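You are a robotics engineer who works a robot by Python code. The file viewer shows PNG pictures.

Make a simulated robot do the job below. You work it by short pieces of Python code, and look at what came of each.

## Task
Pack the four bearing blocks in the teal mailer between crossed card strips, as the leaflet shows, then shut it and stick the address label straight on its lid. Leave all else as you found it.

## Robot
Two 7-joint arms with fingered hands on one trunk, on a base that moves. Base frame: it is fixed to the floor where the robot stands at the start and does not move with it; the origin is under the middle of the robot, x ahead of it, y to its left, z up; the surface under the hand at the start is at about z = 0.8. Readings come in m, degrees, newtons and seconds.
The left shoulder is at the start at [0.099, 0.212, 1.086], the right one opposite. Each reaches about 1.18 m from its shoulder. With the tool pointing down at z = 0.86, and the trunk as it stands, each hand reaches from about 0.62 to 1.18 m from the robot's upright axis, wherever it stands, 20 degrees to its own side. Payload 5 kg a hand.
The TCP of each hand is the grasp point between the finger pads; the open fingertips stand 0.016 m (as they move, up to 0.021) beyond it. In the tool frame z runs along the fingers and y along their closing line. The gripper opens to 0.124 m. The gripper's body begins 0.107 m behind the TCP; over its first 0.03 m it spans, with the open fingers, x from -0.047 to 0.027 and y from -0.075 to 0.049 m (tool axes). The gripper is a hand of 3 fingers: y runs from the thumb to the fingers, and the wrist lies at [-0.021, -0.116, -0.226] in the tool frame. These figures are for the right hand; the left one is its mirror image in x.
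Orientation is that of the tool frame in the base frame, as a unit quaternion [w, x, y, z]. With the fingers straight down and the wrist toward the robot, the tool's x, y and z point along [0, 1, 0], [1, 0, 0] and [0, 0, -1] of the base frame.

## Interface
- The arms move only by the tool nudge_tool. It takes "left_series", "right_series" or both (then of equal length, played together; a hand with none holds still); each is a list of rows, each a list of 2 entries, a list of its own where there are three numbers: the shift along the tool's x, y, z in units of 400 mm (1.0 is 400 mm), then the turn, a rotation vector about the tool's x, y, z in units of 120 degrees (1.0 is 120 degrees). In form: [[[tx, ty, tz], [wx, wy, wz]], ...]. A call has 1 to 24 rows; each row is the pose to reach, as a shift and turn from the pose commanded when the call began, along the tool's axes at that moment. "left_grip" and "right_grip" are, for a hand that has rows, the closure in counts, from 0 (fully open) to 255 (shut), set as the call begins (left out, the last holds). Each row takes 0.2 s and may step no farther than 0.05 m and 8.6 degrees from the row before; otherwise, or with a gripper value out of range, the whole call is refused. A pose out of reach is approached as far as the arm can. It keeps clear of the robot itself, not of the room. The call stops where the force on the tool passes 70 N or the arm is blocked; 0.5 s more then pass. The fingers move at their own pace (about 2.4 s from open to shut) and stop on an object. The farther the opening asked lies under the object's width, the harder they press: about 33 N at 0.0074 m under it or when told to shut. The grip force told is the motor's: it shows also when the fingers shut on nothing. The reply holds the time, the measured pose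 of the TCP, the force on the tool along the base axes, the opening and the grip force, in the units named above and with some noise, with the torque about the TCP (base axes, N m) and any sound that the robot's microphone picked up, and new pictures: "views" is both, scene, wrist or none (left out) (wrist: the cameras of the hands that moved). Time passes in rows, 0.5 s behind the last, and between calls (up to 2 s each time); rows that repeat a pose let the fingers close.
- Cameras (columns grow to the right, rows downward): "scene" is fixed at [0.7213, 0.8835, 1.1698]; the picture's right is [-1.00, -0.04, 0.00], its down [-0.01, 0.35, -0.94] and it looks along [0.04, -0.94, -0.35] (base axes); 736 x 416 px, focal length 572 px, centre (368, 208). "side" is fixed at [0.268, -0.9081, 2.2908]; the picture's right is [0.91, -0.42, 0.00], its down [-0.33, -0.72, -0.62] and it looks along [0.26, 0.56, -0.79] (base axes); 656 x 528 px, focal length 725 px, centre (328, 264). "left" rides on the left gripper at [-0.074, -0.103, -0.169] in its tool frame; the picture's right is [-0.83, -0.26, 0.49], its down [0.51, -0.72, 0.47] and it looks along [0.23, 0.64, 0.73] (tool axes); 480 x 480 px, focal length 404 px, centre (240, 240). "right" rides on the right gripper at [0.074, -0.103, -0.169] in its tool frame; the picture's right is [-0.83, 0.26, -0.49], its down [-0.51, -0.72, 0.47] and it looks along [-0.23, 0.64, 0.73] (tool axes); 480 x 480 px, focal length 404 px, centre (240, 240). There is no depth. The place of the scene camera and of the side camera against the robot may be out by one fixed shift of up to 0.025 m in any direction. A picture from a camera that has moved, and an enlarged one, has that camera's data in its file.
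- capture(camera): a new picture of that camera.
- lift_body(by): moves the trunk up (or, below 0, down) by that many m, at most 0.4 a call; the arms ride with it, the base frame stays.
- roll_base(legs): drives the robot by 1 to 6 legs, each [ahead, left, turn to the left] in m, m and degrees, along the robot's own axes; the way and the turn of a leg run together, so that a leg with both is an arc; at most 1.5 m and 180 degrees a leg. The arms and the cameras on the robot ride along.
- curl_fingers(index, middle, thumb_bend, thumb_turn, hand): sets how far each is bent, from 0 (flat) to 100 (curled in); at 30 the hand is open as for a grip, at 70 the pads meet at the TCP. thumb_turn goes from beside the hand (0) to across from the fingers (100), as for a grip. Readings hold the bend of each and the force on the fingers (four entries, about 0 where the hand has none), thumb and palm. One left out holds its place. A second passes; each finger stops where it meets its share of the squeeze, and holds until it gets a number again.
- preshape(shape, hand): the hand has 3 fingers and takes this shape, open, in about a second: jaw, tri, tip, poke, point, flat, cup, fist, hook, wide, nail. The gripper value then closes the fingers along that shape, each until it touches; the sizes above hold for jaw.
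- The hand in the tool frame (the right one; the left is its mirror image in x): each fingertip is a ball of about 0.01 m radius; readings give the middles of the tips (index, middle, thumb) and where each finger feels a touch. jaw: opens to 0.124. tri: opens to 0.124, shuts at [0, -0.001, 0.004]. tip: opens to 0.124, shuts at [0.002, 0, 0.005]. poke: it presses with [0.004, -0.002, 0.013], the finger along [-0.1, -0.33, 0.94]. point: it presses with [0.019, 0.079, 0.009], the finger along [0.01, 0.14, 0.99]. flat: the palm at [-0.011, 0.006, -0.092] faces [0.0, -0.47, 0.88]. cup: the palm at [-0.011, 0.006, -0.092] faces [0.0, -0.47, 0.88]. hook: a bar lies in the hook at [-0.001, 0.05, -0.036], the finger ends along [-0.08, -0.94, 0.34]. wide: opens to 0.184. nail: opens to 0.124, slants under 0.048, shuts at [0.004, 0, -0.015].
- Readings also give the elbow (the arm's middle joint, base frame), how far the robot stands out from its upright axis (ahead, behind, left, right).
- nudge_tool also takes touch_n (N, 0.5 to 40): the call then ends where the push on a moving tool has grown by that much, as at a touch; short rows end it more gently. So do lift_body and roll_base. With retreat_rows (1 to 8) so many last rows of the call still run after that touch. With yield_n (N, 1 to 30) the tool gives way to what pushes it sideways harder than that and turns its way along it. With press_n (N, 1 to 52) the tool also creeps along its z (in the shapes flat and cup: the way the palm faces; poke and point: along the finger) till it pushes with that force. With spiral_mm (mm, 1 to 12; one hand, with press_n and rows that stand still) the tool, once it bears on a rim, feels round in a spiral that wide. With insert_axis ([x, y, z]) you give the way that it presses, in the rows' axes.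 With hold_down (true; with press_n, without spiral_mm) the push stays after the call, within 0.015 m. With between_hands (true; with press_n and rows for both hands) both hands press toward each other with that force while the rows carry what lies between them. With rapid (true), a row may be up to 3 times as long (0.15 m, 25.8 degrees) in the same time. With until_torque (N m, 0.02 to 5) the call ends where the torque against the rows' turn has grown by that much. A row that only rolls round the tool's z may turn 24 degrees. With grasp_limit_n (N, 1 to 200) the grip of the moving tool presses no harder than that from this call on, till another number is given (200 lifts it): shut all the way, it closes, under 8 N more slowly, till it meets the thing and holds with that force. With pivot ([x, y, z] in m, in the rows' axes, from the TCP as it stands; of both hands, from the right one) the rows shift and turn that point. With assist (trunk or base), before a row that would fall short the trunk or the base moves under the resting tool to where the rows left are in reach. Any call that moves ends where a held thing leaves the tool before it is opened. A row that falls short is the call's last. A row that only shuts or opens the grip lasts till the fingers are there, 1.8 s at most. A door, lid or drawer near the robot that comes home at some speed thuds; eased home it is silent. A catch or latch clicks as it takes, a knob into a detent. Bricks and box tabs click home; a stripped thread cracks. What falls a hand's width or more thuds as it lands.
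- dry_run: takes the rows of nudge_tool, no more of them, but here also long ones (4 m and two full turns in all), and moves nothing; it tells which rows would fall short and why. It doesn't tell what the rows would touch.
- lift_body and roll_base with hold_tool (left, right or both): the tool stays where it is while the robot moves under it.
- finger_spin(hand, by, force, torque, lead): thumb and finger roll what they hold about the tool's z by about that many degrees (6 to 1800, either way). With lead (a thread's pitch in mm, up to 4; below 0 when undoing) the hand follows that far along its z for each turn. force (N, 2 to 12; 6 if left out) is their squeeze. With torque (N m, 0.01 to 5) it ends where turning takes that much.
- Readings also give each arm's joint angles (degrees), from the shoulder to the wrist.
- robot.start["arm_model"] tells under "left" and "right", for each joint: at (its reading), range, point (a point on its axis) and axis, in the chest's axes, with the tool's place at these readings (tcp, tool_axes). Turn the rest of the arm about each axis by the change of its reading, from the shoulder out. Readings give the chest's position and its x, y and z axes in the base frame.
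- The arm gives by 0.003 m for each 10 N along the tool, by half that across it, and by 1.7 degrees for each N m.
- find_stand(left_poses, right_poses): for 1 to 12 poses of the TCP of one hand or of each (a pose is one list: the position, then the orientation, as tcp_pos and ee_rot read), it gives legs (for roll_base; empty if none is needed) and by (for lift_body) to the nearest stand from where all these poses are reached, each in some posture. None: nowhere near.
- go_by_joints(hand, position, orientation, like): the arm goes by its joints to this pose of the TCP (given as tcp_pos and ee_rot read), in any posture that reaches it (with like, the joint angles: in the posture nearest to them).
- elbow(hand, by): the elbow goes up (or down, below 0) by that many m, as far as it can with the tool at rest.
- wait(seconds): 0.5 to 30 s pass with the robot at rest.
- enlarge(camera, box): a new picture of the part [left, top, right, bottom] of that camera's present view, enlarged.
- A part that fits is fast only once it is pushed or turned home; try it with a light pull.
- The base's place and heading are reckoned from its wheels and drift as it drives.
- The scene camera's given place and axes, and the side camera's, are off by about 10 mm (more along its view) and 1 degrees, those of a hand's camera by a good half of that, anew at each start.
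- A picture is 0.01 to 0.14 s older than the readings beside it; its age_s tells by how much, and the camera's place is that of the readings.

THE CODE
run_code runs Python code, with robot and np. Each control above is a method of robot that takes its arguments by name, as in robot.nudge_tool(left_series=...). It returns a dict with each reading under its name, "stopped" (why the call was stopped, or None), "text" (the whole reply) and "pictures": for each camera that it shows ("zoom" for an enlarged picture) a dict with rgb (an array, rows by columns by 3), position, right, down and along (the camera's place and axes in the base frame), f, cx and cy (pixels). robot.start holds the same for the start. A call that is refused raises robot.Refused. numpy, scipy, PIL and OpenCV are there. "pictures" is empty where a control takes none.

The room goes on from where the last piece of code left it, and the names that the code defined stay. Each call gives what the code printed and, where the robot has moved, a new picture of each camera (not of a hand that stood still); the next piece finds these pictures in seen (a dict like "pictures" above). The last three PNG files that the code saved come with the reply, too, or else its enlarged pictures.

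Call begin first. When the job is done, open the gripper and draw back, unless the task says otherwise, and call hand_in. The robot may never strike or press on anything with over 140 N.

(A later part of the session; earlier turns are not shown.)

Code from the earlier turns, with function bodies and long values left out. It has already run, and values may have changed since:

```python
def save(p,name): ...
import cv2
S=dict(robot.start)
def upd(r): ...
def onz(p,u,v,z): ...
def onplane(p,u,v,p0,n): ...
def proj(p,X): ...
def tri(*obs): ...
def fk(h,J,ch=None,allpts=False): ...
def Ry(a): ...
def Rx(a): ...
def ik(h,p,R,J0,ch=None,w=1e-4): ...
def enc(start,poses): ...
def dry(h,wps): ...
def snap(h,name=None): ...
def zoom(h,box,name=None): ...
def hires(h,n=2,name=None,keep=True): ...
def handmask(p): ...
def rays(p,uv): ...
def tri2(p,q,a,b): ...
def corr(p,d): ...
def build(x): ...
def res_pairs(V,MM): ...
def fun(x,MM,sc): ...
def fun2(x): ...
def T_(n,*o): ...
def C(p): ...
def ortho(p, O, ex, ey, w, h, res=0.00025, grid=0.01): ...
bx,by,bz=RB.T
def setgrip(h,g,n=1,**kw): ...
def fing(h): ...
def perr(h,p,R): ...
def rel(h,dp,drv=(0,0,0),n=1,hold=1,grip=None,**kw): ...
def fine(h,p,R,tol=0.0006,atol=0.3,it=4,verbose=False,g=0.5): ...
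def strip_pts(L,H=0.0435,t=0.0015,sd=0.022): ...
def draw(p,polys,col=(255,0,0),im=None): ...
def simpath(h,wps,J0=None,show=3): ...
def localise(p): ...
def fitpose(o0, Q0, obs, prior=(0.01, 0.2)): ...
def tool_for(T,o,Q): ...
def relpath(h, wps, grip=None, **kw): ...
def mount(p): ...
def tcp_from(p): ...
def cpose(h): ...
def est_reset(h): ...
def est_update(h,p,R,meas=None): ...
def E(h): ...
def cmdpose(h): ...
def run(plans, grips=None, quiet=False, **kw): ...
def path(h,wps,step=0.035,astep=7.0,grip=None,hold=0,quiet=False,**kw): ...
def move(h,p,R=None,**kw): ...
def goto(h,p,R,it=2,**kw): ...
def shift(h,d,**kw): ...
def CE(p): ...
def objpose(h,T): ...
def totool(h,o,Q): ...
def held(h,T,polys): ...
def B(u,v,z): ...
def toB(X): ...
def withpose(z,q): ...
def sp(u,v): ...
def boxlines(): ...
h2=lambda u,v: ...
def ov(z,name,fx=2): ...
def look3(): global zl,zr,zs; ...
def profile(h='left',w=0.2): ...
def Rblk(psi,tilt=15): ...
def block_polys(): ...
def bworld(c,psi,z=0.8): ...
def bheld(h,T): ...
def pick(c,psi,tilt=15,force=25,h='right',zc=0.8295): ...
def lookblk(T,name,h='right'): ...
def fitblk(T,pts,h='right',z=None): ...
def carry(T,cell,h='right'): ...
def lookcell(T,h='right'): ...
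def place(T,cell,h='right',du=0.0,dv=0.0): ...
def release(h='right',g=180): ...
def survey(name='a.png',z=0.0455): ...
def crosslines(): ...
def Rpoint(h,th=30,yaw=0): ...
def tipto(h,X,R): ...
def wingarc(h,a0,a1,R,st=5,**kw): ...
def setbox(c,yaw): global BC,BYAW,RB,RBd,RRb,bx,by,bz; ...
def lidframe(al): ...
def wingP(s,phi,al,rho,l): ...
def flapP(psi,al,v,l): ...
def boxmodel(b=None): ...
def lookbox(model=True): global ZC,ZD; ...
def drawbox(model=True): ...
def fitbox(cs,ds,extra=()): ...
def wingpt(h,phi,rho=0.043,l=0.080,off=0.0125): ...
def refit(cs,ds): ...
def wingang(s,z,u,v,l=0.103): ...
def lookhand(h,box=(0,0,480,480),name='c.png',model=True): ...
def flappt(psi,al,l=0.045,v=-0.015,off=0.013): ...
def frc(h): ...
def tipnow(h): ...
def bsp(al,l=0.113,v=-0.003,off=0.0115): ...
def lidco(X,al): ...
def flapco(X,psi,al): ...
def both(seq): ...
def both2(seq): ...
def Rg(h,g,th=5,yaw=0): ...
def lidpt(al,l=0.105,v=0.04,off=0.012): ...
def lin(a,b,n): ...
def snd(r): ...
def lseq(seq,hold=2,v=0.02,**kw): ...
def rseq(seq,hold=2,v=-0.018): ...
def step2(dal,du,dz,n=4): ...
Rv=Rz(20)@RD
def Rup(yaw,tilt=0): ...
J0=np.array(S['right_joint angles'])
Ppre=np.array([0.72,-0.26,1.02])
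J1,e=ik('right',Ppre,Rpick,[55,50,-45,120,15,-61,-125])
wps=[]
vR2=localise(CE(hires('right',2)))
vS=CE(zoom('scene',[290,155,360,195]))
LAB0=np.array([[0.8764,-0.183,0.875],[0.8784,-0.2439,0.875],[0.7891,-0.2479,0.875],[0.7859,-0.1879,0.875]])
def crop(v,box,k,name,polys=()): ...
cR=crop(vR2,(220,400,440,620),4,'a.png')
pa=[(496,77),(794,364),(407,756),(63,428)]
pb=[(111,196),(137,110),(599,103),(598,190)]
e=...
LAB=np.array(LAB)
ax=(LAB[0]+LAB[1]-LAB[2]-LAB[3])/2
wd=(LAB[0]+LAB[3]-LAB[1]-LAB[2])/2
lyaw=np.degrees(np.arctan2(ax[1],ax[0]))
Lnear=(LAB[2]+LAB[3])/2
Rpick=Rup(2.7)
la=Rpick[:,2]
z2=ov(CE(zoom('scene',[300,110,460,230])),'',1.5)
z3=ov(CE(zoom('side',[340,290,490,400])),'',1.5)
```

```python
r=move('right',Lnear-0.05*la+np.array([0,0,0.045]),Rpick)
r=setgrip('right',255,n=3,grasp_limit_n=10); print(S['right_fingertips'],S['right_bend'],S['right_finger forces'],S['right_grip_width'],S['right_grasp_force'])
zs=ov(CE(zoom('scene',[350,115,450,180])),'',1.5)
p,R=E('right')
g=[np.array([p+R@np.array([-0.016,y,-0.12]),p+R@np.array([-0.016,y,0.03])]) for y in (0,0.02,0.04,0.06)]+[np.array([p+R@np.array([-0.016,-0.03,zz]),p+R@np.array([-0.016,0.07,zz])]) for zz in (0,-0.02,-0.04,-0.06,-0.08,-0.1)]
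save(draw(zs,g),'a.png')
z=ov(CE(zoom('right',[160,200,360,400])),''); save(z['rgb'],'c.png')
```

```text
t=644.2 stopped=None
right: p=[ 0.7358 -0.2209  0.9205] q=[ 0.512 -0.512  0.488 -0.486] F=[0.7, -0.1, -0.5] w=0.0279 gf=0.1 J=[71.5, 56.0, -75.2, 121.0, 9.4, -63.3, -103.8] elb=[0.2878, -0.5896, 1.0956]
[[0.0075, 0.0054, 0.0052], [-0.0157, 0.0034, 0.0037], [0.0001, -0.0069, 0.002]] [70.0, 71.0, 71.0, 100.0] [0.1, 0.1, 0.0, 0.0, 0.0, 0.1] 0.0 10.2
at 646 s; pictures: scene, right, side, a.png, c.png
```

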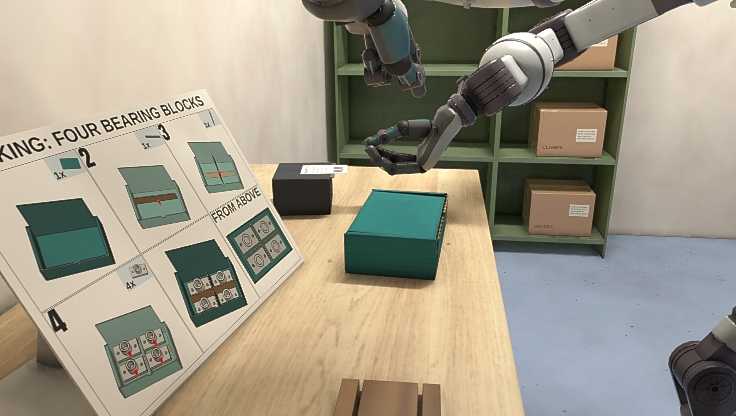

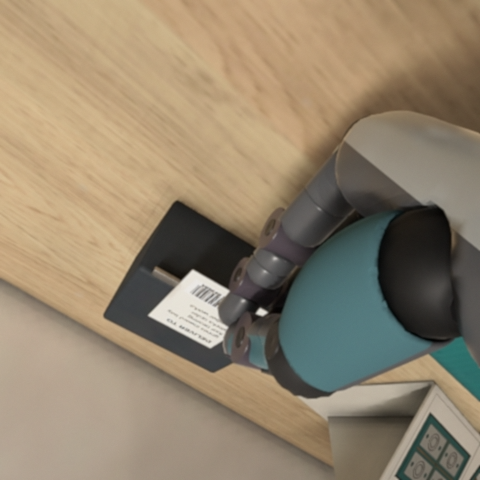

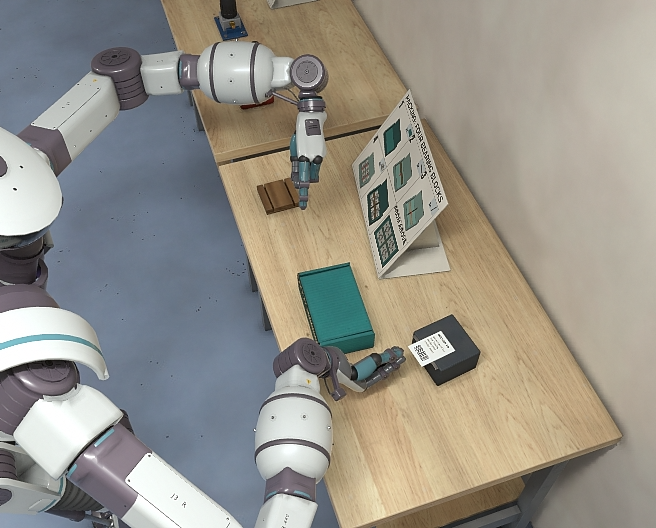

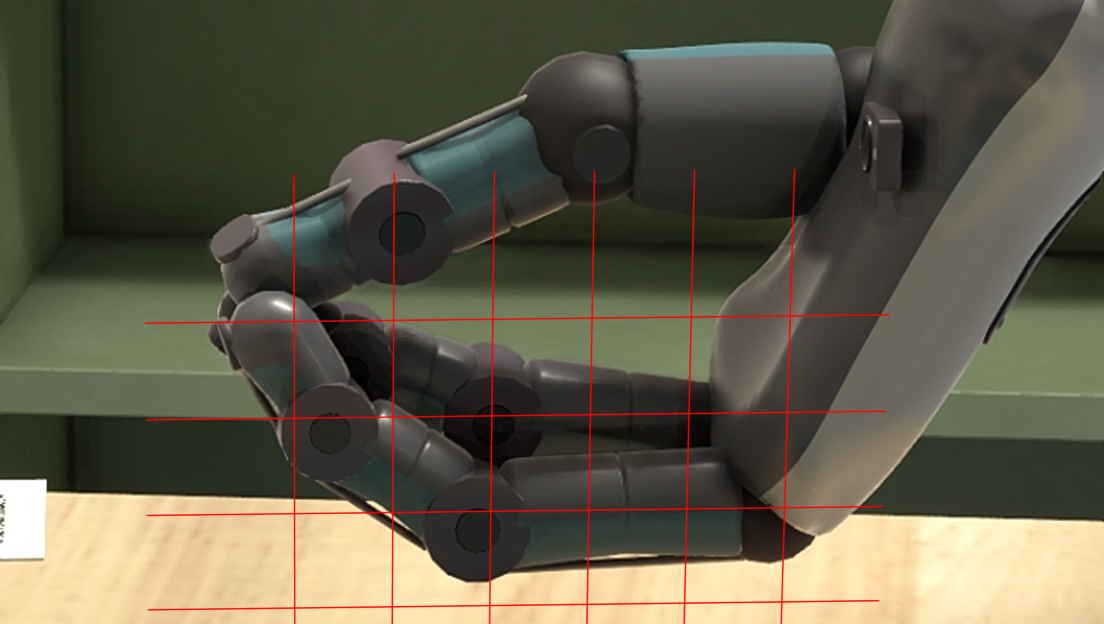

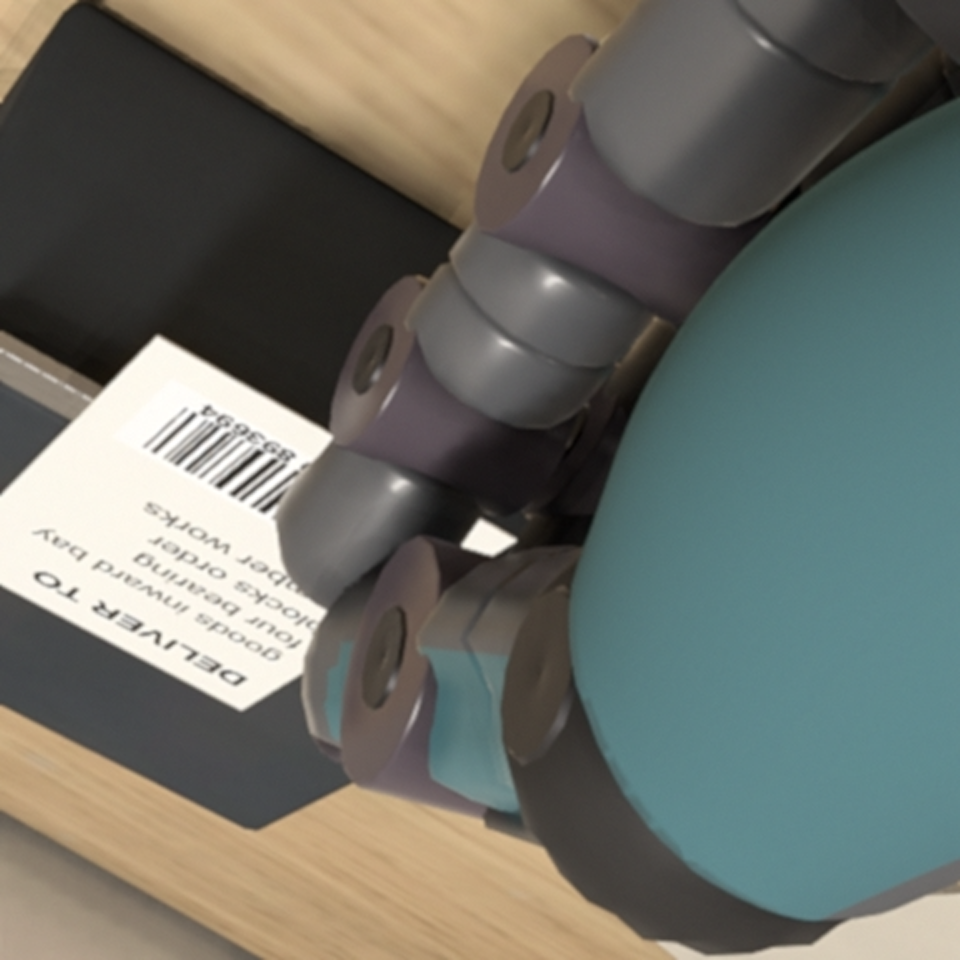

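```python
setgrip('right',208,n=2)
r=path('right',[(Lnear-0.035*la,Rpick)],step=0.02,hold=1)
r=path('right',[(Lnear+0.0055*la,Rpick)],step=0.005,hold=2,touch_n=3)
print(S['right_fingertips'],S['right_finger forces'])
def looklab(box=[295,135,395,200]):
    zs=ov(CE(zoom('scene',box)),'',1.5); save(zs['rgb'],'a.png'); return zs
zs=looklab()
p,R=E('right'); print(p-Lnear, proj(zs,np.array([p,Lnear])))
z3=ov(CE(zoom('side',[370,310,470,390])),'',1.5); save(z3['rgb'],'b.png')
```

```text
t=648.7 stopped=None
right: p=[ 0.7523 -0.219   0.8745] q=[ 0.513 -0.511  0.488 -0.488] F=[0.4, -0.5, 0.3] w=0.0217 gf=0.0 J=[69.1, 53.4, -76.0, 115.5, 5.6, -59.7, -102.6] elb=[0.291, -0.5764, 1.0736]
t=651.1 stopped=None
right: p=[ 0.7925 -0.2171  0.8754] q=[ 0.513 -0.512  0.487 -0.487] F=[-0.8, 0.1, 0.4] w=0.0217 gf=0.0 J=[72.1, 50.9, -76.9, 109.9, 8.2, -57.1, -104.1] elb=[0.3174, -0.561, 1.079]
[[0.0079, 0.0216, 0.0046], [-0.0154, 0.0213, 0.0049], [0.0001, -0.0219, 0.0038]] [0.0, 0.0, 0.1, 0.0, 0.1, 0.0]
[0.0054 0.0004 0.    ] [[548.9764 327.8317]
 [575.1114 327.483 ]]
at 651 s; pictures: scene, right, side, a.png, b.png
```

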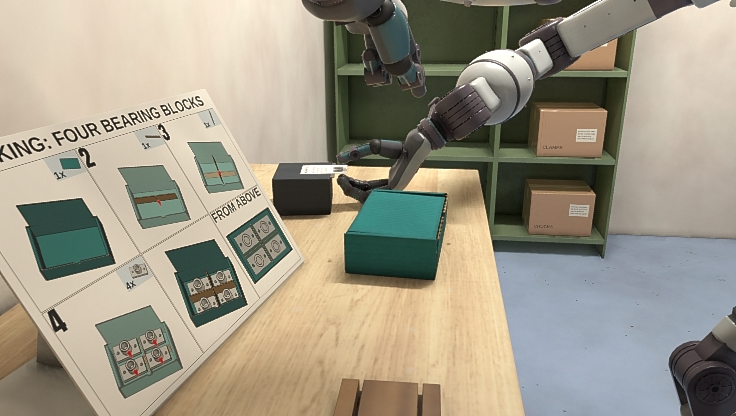

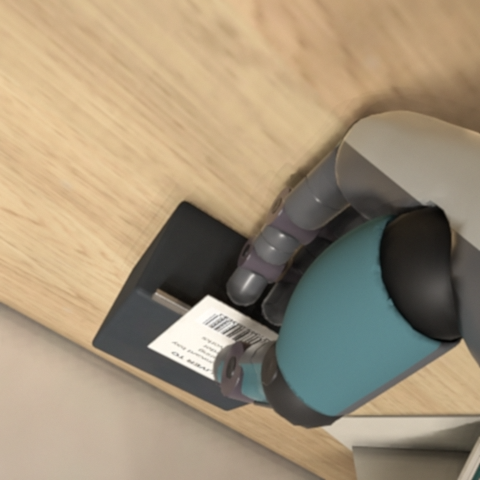

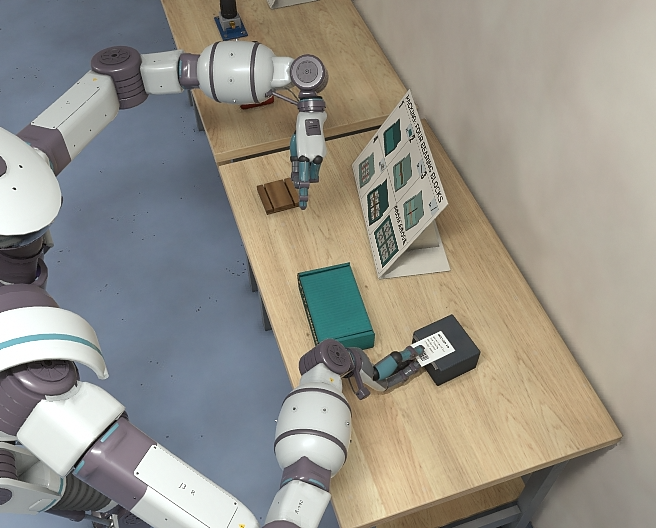

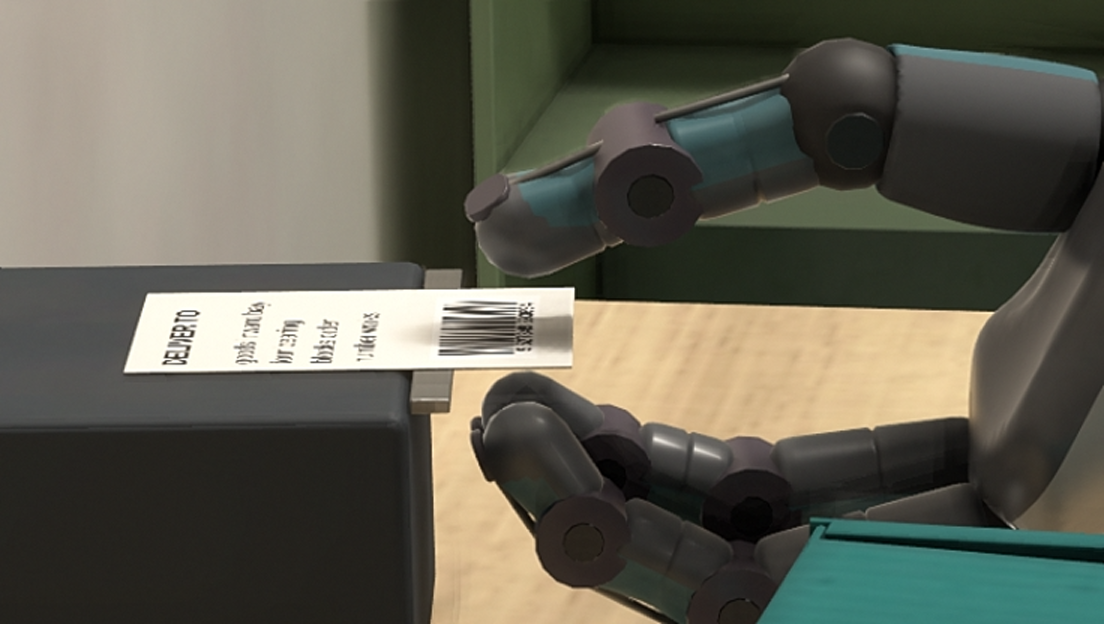

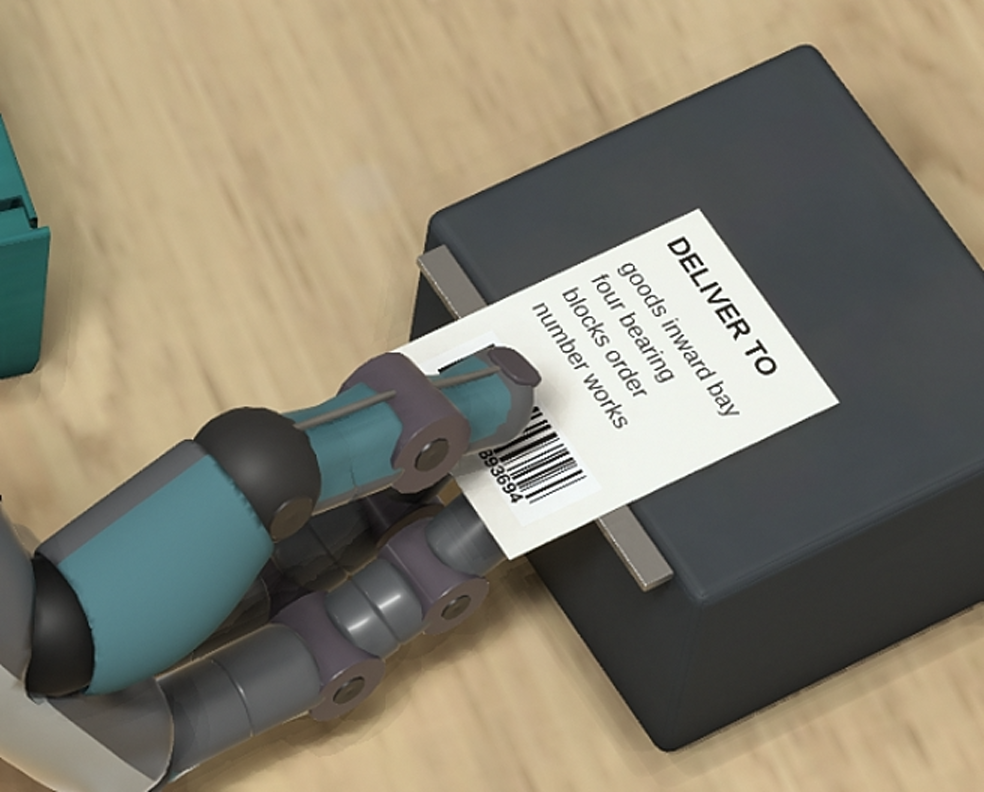

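```python
r=path('right',[(Lnear+0.007*la,Rpick)],step=0.005,hold=1,quiet=True)
r=setgrip('right',238,n=2,grasp_limit_n=8); print(S['right_fingertips'],S['right_finger forces'],S['right_force'])
r=setgrip('right',255,n=5,grasp_limit_n=8); print(S['right_fingertips'],S['right_finger forces'],S['right_force'],S['right_grip_width'],S['right_grasp_force'],S.get('right_touch'))
zs=looklab()
z3=ov(CE(zoom('side',[370,310,470,390])),'',1.5); save(z3['rgb'],'b.png')
```

```text
[[0.009, 0.0109, 0.0035], [-0.0167, 0.0136, 0.0046], [-0.0001, -0.012, 0.0039]] [0.0, 0.1, 0.0, 0.0, 0.0, 0.1] [-0.3, 0.1, -0.4]
[[0.0092, 0.0078, 0.004], [-0.0161, 0.0079, 0.0036], [-0.0002, -0.0095, 0.0036]] [3.5, 1.2, 0.0, 0.0, 6.5, 0.0] [1.2, -0.5, 1.4] 0.0002 7.9 [[0.0094, -0.0001, 0.0031], [-0.0158, -0.0003, 0.0037], [-0.0002, -0.0011, 0.0027]]
at 654 s; pictures: scene, right, side, a.png, b.png
```

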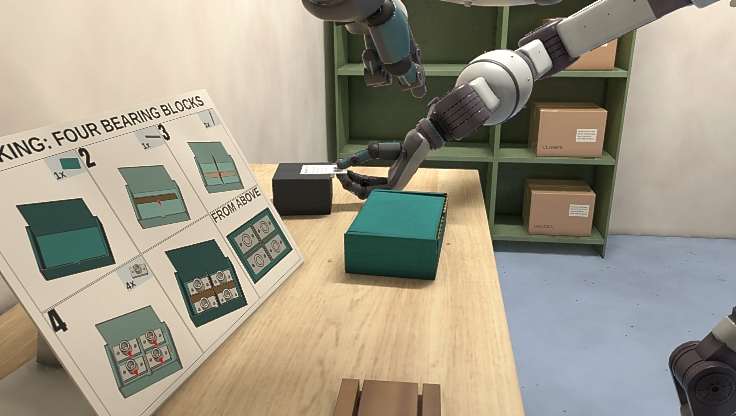

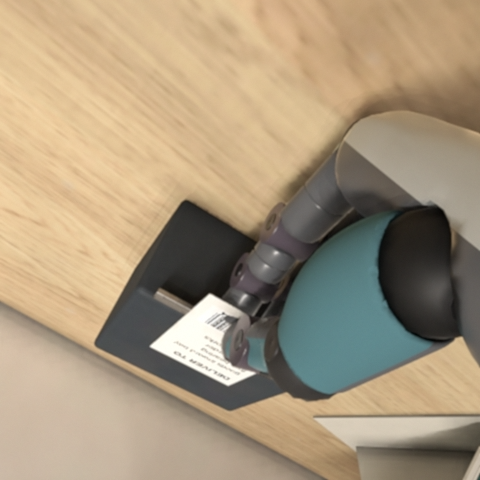

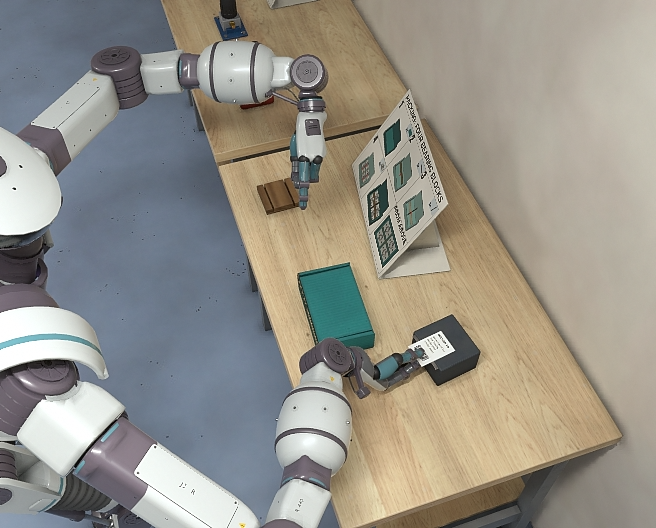

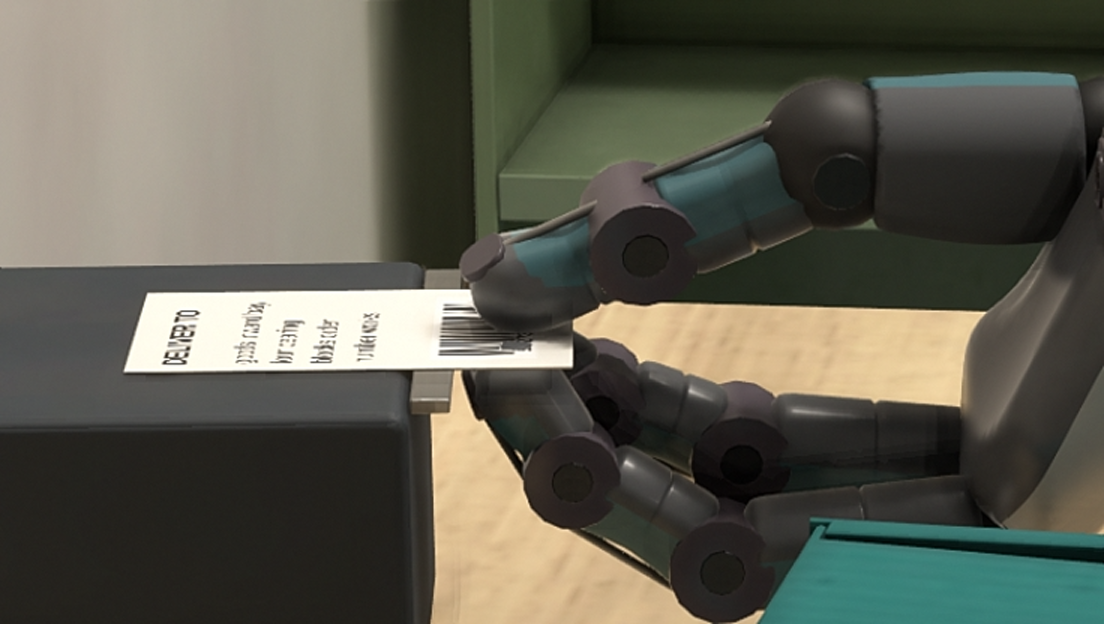

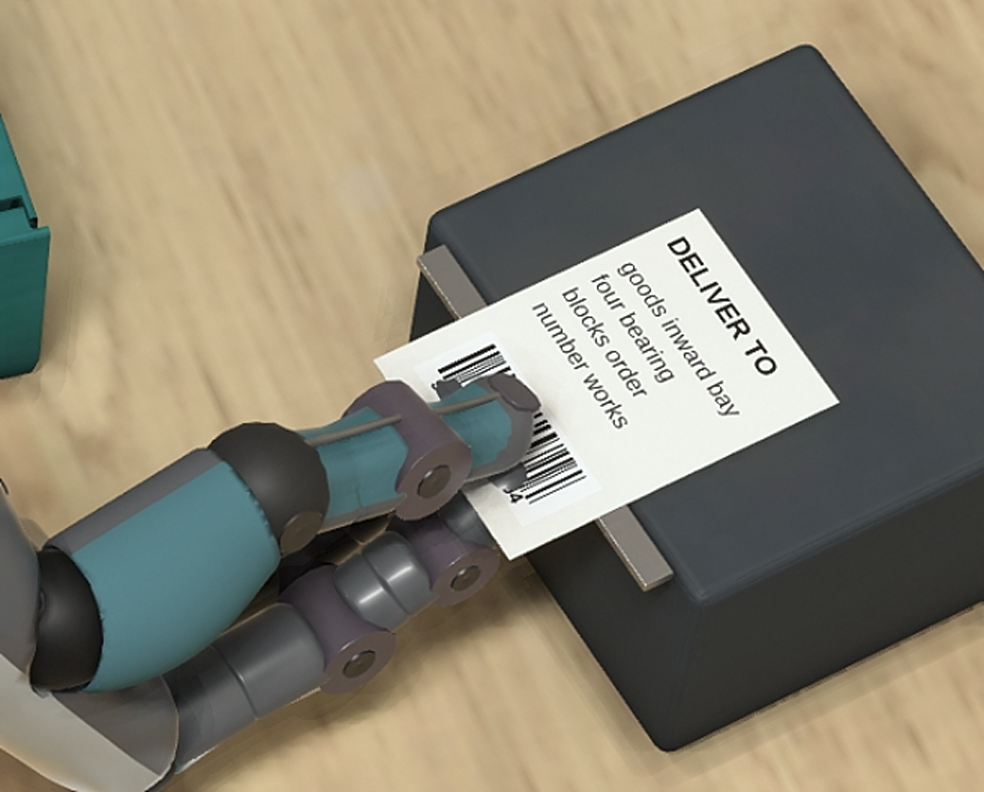

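```python
P0=Lnear+0.007*la
def pull(d,dz,R=None,**kw):
    r=path('right',[(P0-d*la+np.array([0,0,dz]),Rpick if R is None else R)],step=0.0015,hold=2,quiet=True,**kw)
    print(d,dz,S.get('right_mean force',S['right_force']),S['right_finger forces'],S.get('right_touch'),r['stopped'],snd(r))
    return r
for d in (0.002,0.004,0.007):
    pull(d,0.0008)
    if abs(S['right_force'][0])>4: break
zs=looklab()
z3=ov(CE(zoom('side',[370,310,470,390])),'',1.5); save(z3['rgb'],'b.png')
```

```text
0.002 0.0008 [4.08, 0.06, 0.77] [3.9, 1.9, 0.0, 0.0, 5.5, 0.0] [[0.009, -0.0001, 0.0051], [-0.0154, 0.0, 0.0041], [-0.0002, -0.0004, 0.0025]] None []
0.004 0.0008 [1.5, -0.07, 0.0] [4.1, 2.0, 0.1, 0.1, 6.1, 0.0] [[0.0085, 0.0003, 0.0042], [-0.0166, -0.0005, 0.0039], [0.0007, 0.0001, 0.0024]] None []
0.007 0.0008 [0.01, -0.08, 0.04] [3.9, 2.0, 0.0, 0.0, 6.0, 0.0] [[0.0076, 0.0004, 0.0033], [-0.0156, 0.0002, 0.0045], [-0.0001, -0.0002, 0.0048]] None []
at 658 s; pictures: scene, right, side, a.png, b.png
```

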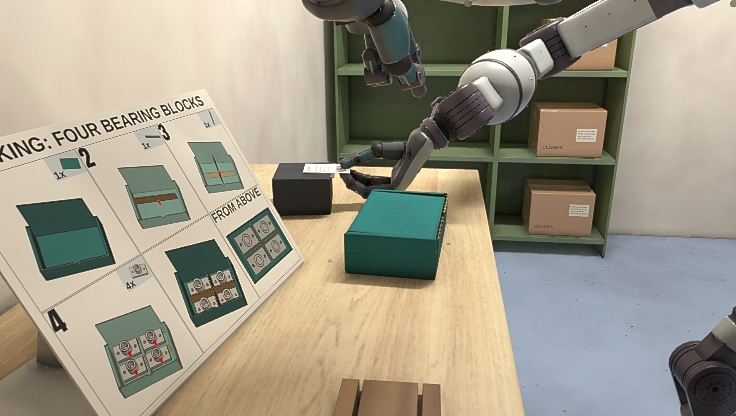

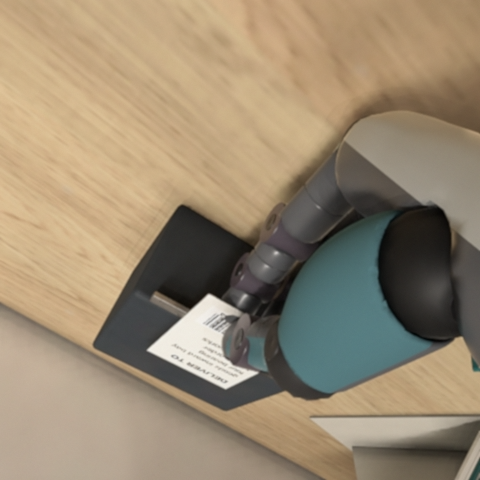

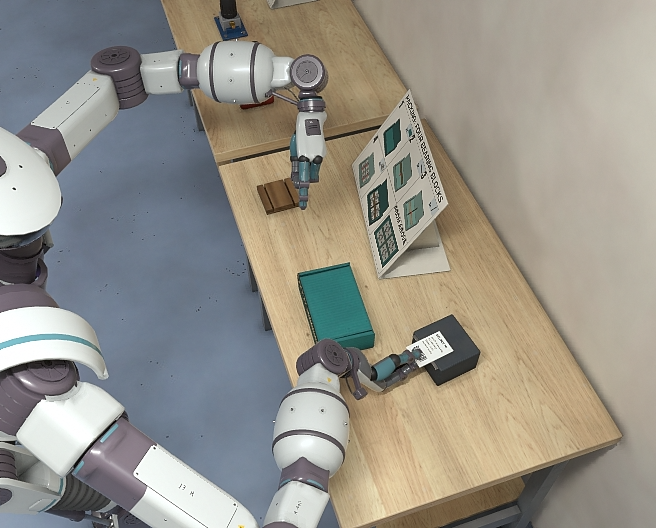

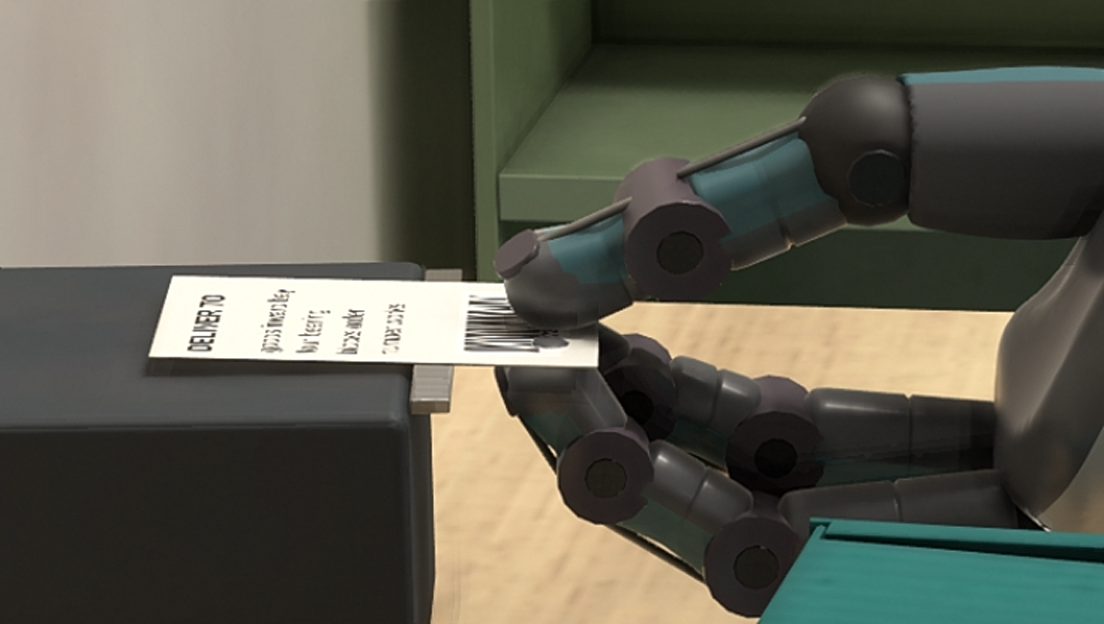

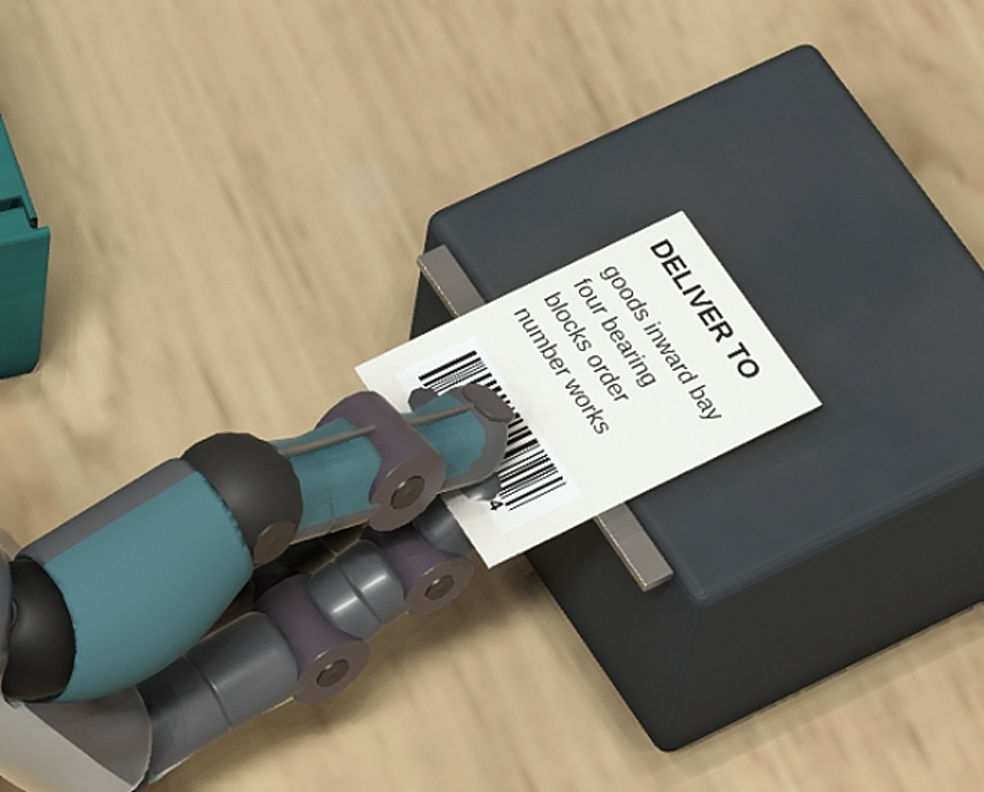

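```python
r=path('right',[(P0-0.012*la+np.array([0,0,0.012]),Rpick)],step=0.004,quiet=True)
r=path('right',[(P0-0.05*la+np.array([0,0,0.09]),Rpick)],step=0.015)
print(S['right_finger forces'])
vD=ov(CE(zoom('side',[285,250,395,370])),'',2); save(vD['rgb'],'a.png')
vC=ov(CE(zoom('scene',[335,180,455,290])),'',2); save(vC['rgb'][:,250:1250],'b.png')
vL=localise(CE(hires('left',2))); save(vL['rgb'],'c.png')
```

```text
t=660.2 stopped=None
right: p=[ 0.7472 -0.2197  0.9639] q=[-0.511  0.514 -0.486  0.489] F=[-0.7, -0.3, -0.2] w=0.0002 gf=8.0 J=[75.5, 56.4, -74.5, 122.7, 14.4, -65.8, -106.3] elb=[0.2996, -0.5901, 1.1191]
[4.7, 1.7, 0.0, 0.0, 6.4, 0.1]
n 45 inl 23 tcp true-read mm [-0.2565 -1.4651 -0.1384] rot deg [ 0.173  -0.0361  0.0072]
at 660 s; pictures: scene, right, side, a.png, b.png, c.png
```

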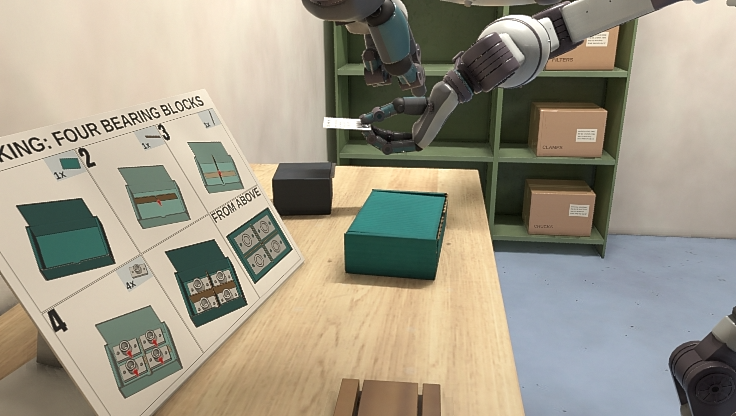

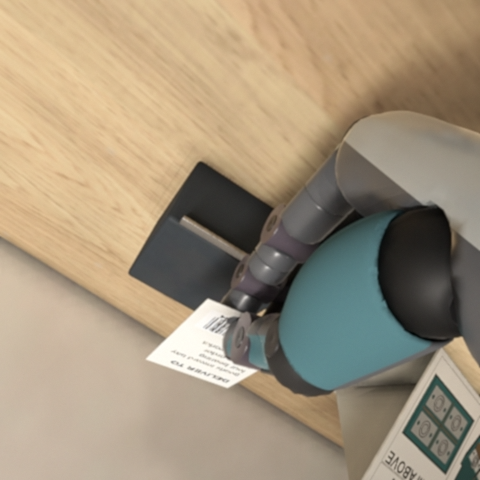

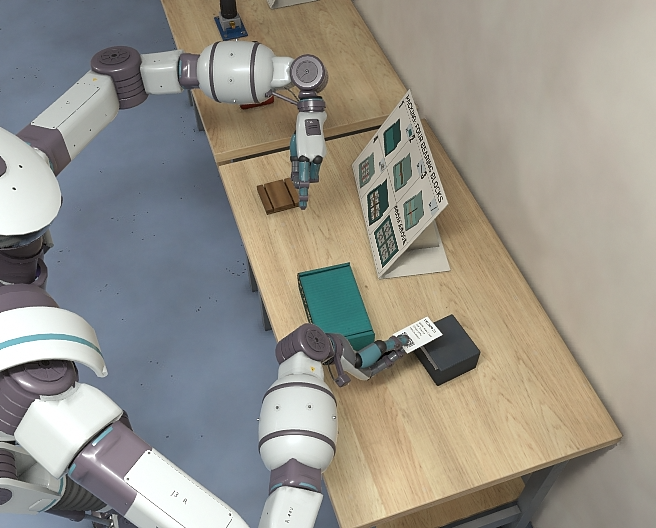

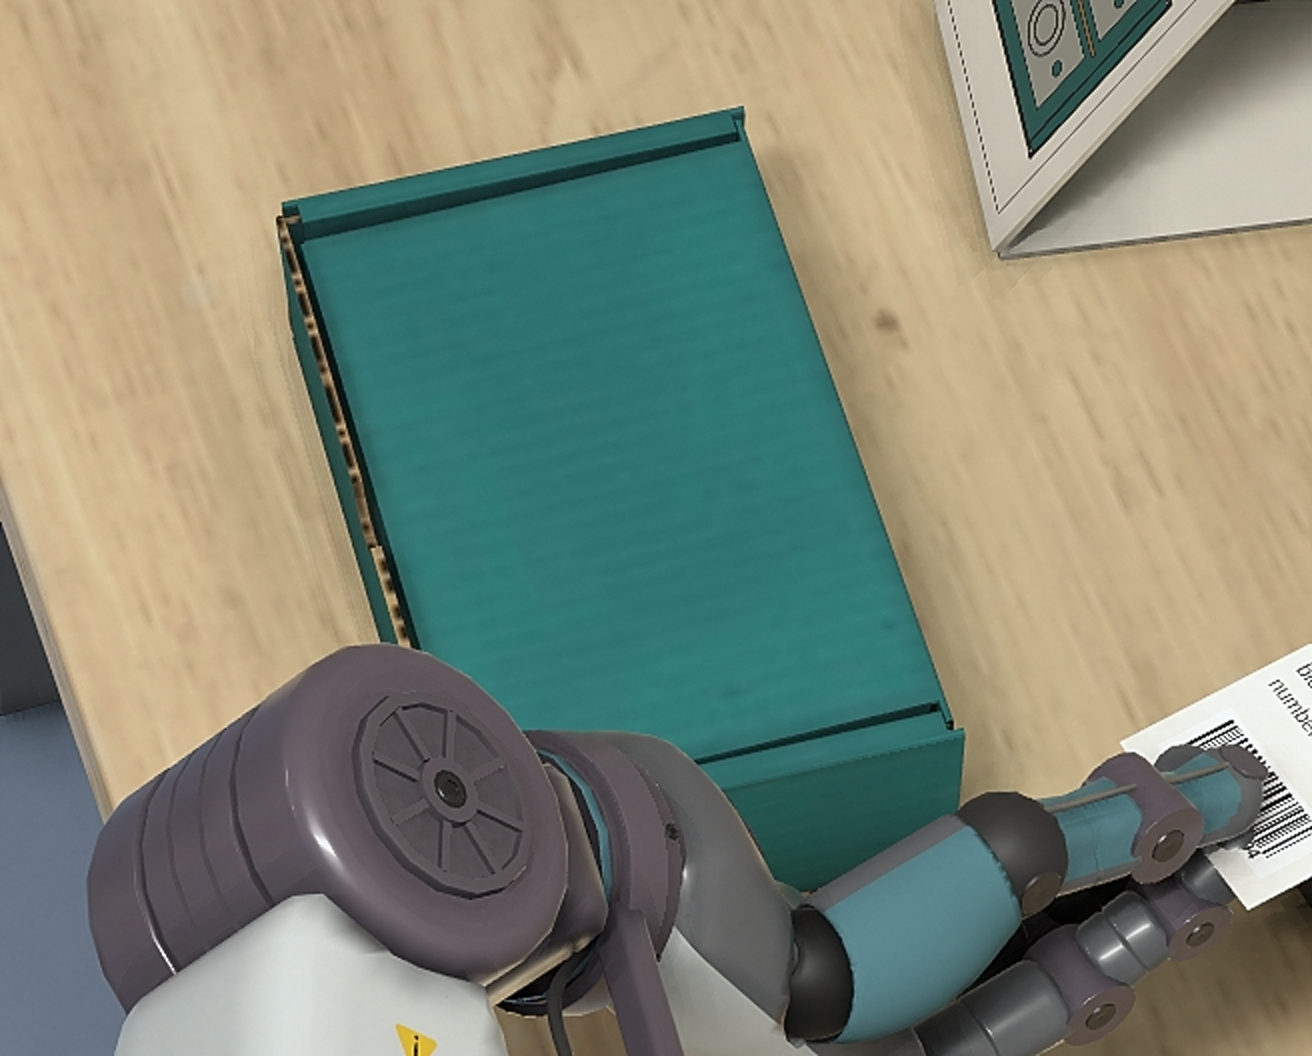

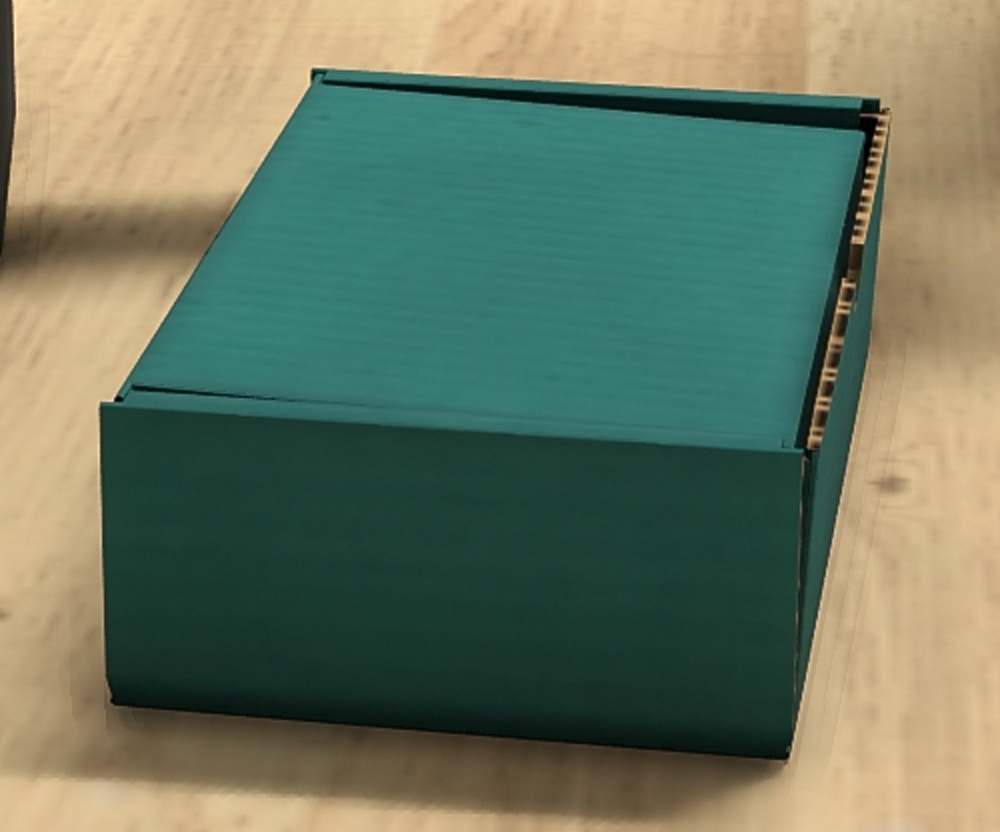

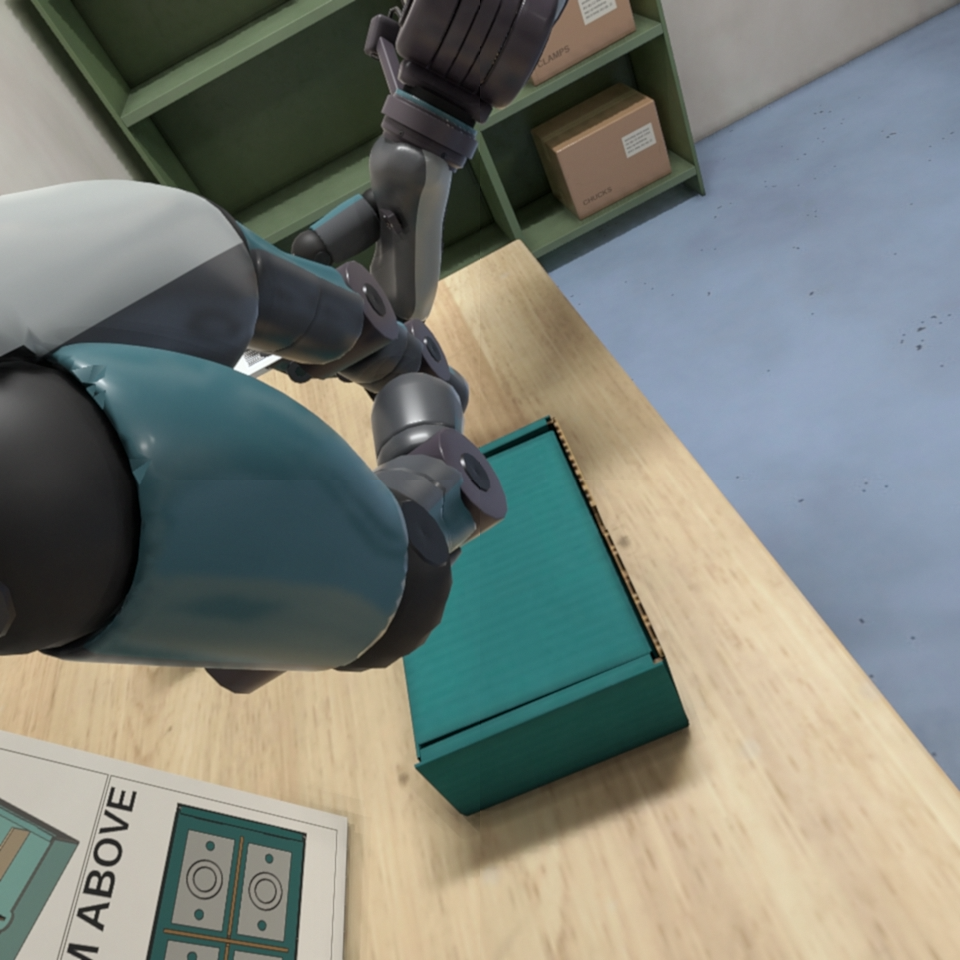

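```python
TBLd=onz(vD,745,106,0.866); TBRd=onz(vD,964,729,0.866); TFLd=onz(vD,283,202,0.866)
print(TBLd,TBRd,TFLd)
a=TBLd-TBRd; print('yaw rear',np.degrees(np.arctan2(-a[0],a[1]))); a=TBLd-TFLd; print('yaw left',np.degrees(np.arctan2(a[1],a[0])))
TBL=tri((vD,745,106),(vC,350,403)); TBR=tri((vD,964,729),(vC,562,68)); TFL=tri((vD,283,202),(vC,1054,451))
print(TBL,TBR,TFL)
a=TBL[0]-TBR[0]; print('yaw rear',np.degrees(np.arctan2(-a[0],a[1]))); a=TBL[0]-TFL[0]; print('yaw left',np.degrees(np.arctan2(a[1],a[0])))
# front wall line in left cam
a=onz(vL,664,657,0.866)-onz(vL,553,417,0.866); print('yaw front (left cam)',np.degrees(np.arctan2(-a[0],a[1])))
a=onz(vL,415,767,0.866)-onz(vL,663,663,0.866); print('yaw left (left cam)',np.degrees(np.arctan2(a[1],a[0])))
print([toB(x[0]) for x in (TBL,TBR,TFL)])
# lid corners (far side) on plane v=-0.098
for q in [(575,84),(1114,131)]:
    print(toB(onplane(vC,*q,B(0,-0.098,0.86),by)))
# label in hand
vS2=ov(CE(zoom('scene',[315,105,385,145])),'',1.5); save(vS2['rgb'],'a.png')
vD2=ov(CE(zoom('side',[385,305,455,365])),'',1.5); save(vD2['rgb'],'b.png')
vH=ov(CE(zoom('right',[130,270,280,420])),''); save(vH['rgb'],'c.png')
```

```text
[0.7759 0.0964 0.866 ] [ 0.7371 -0.1179  0.866 ] [0.6421 0.1207 0.866 ]
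yaw rear -10.269500719865096
yaw left -10.309611150756787
(array([0.776 , 0.0965, 0.8659]), [0.0, 0.0]) (array([ 0.7374, -0.1178,  0.8658]), [0.0003, 0.0003]) (array([0.642 , 0.1205, 0.8663]), [0.0, 0.0])
yaw rear -10.207686040637265
yaw left -10.15284256519675
yaw front (left cam) -10.046784633939513
yaw left (left cam) -10.06054259604324
[array([0.0682, 0.1104, 0.8659]), array([ 0.0678, -0.1074,  0.8658]), array([-0.0678,  0.1105,  0.8663])]
[ 0.0631 -0.098   0.8651]
[-0.0647 -0.098   0.8611]
at 660 s; pictures: a.png, b.png, c.png
```

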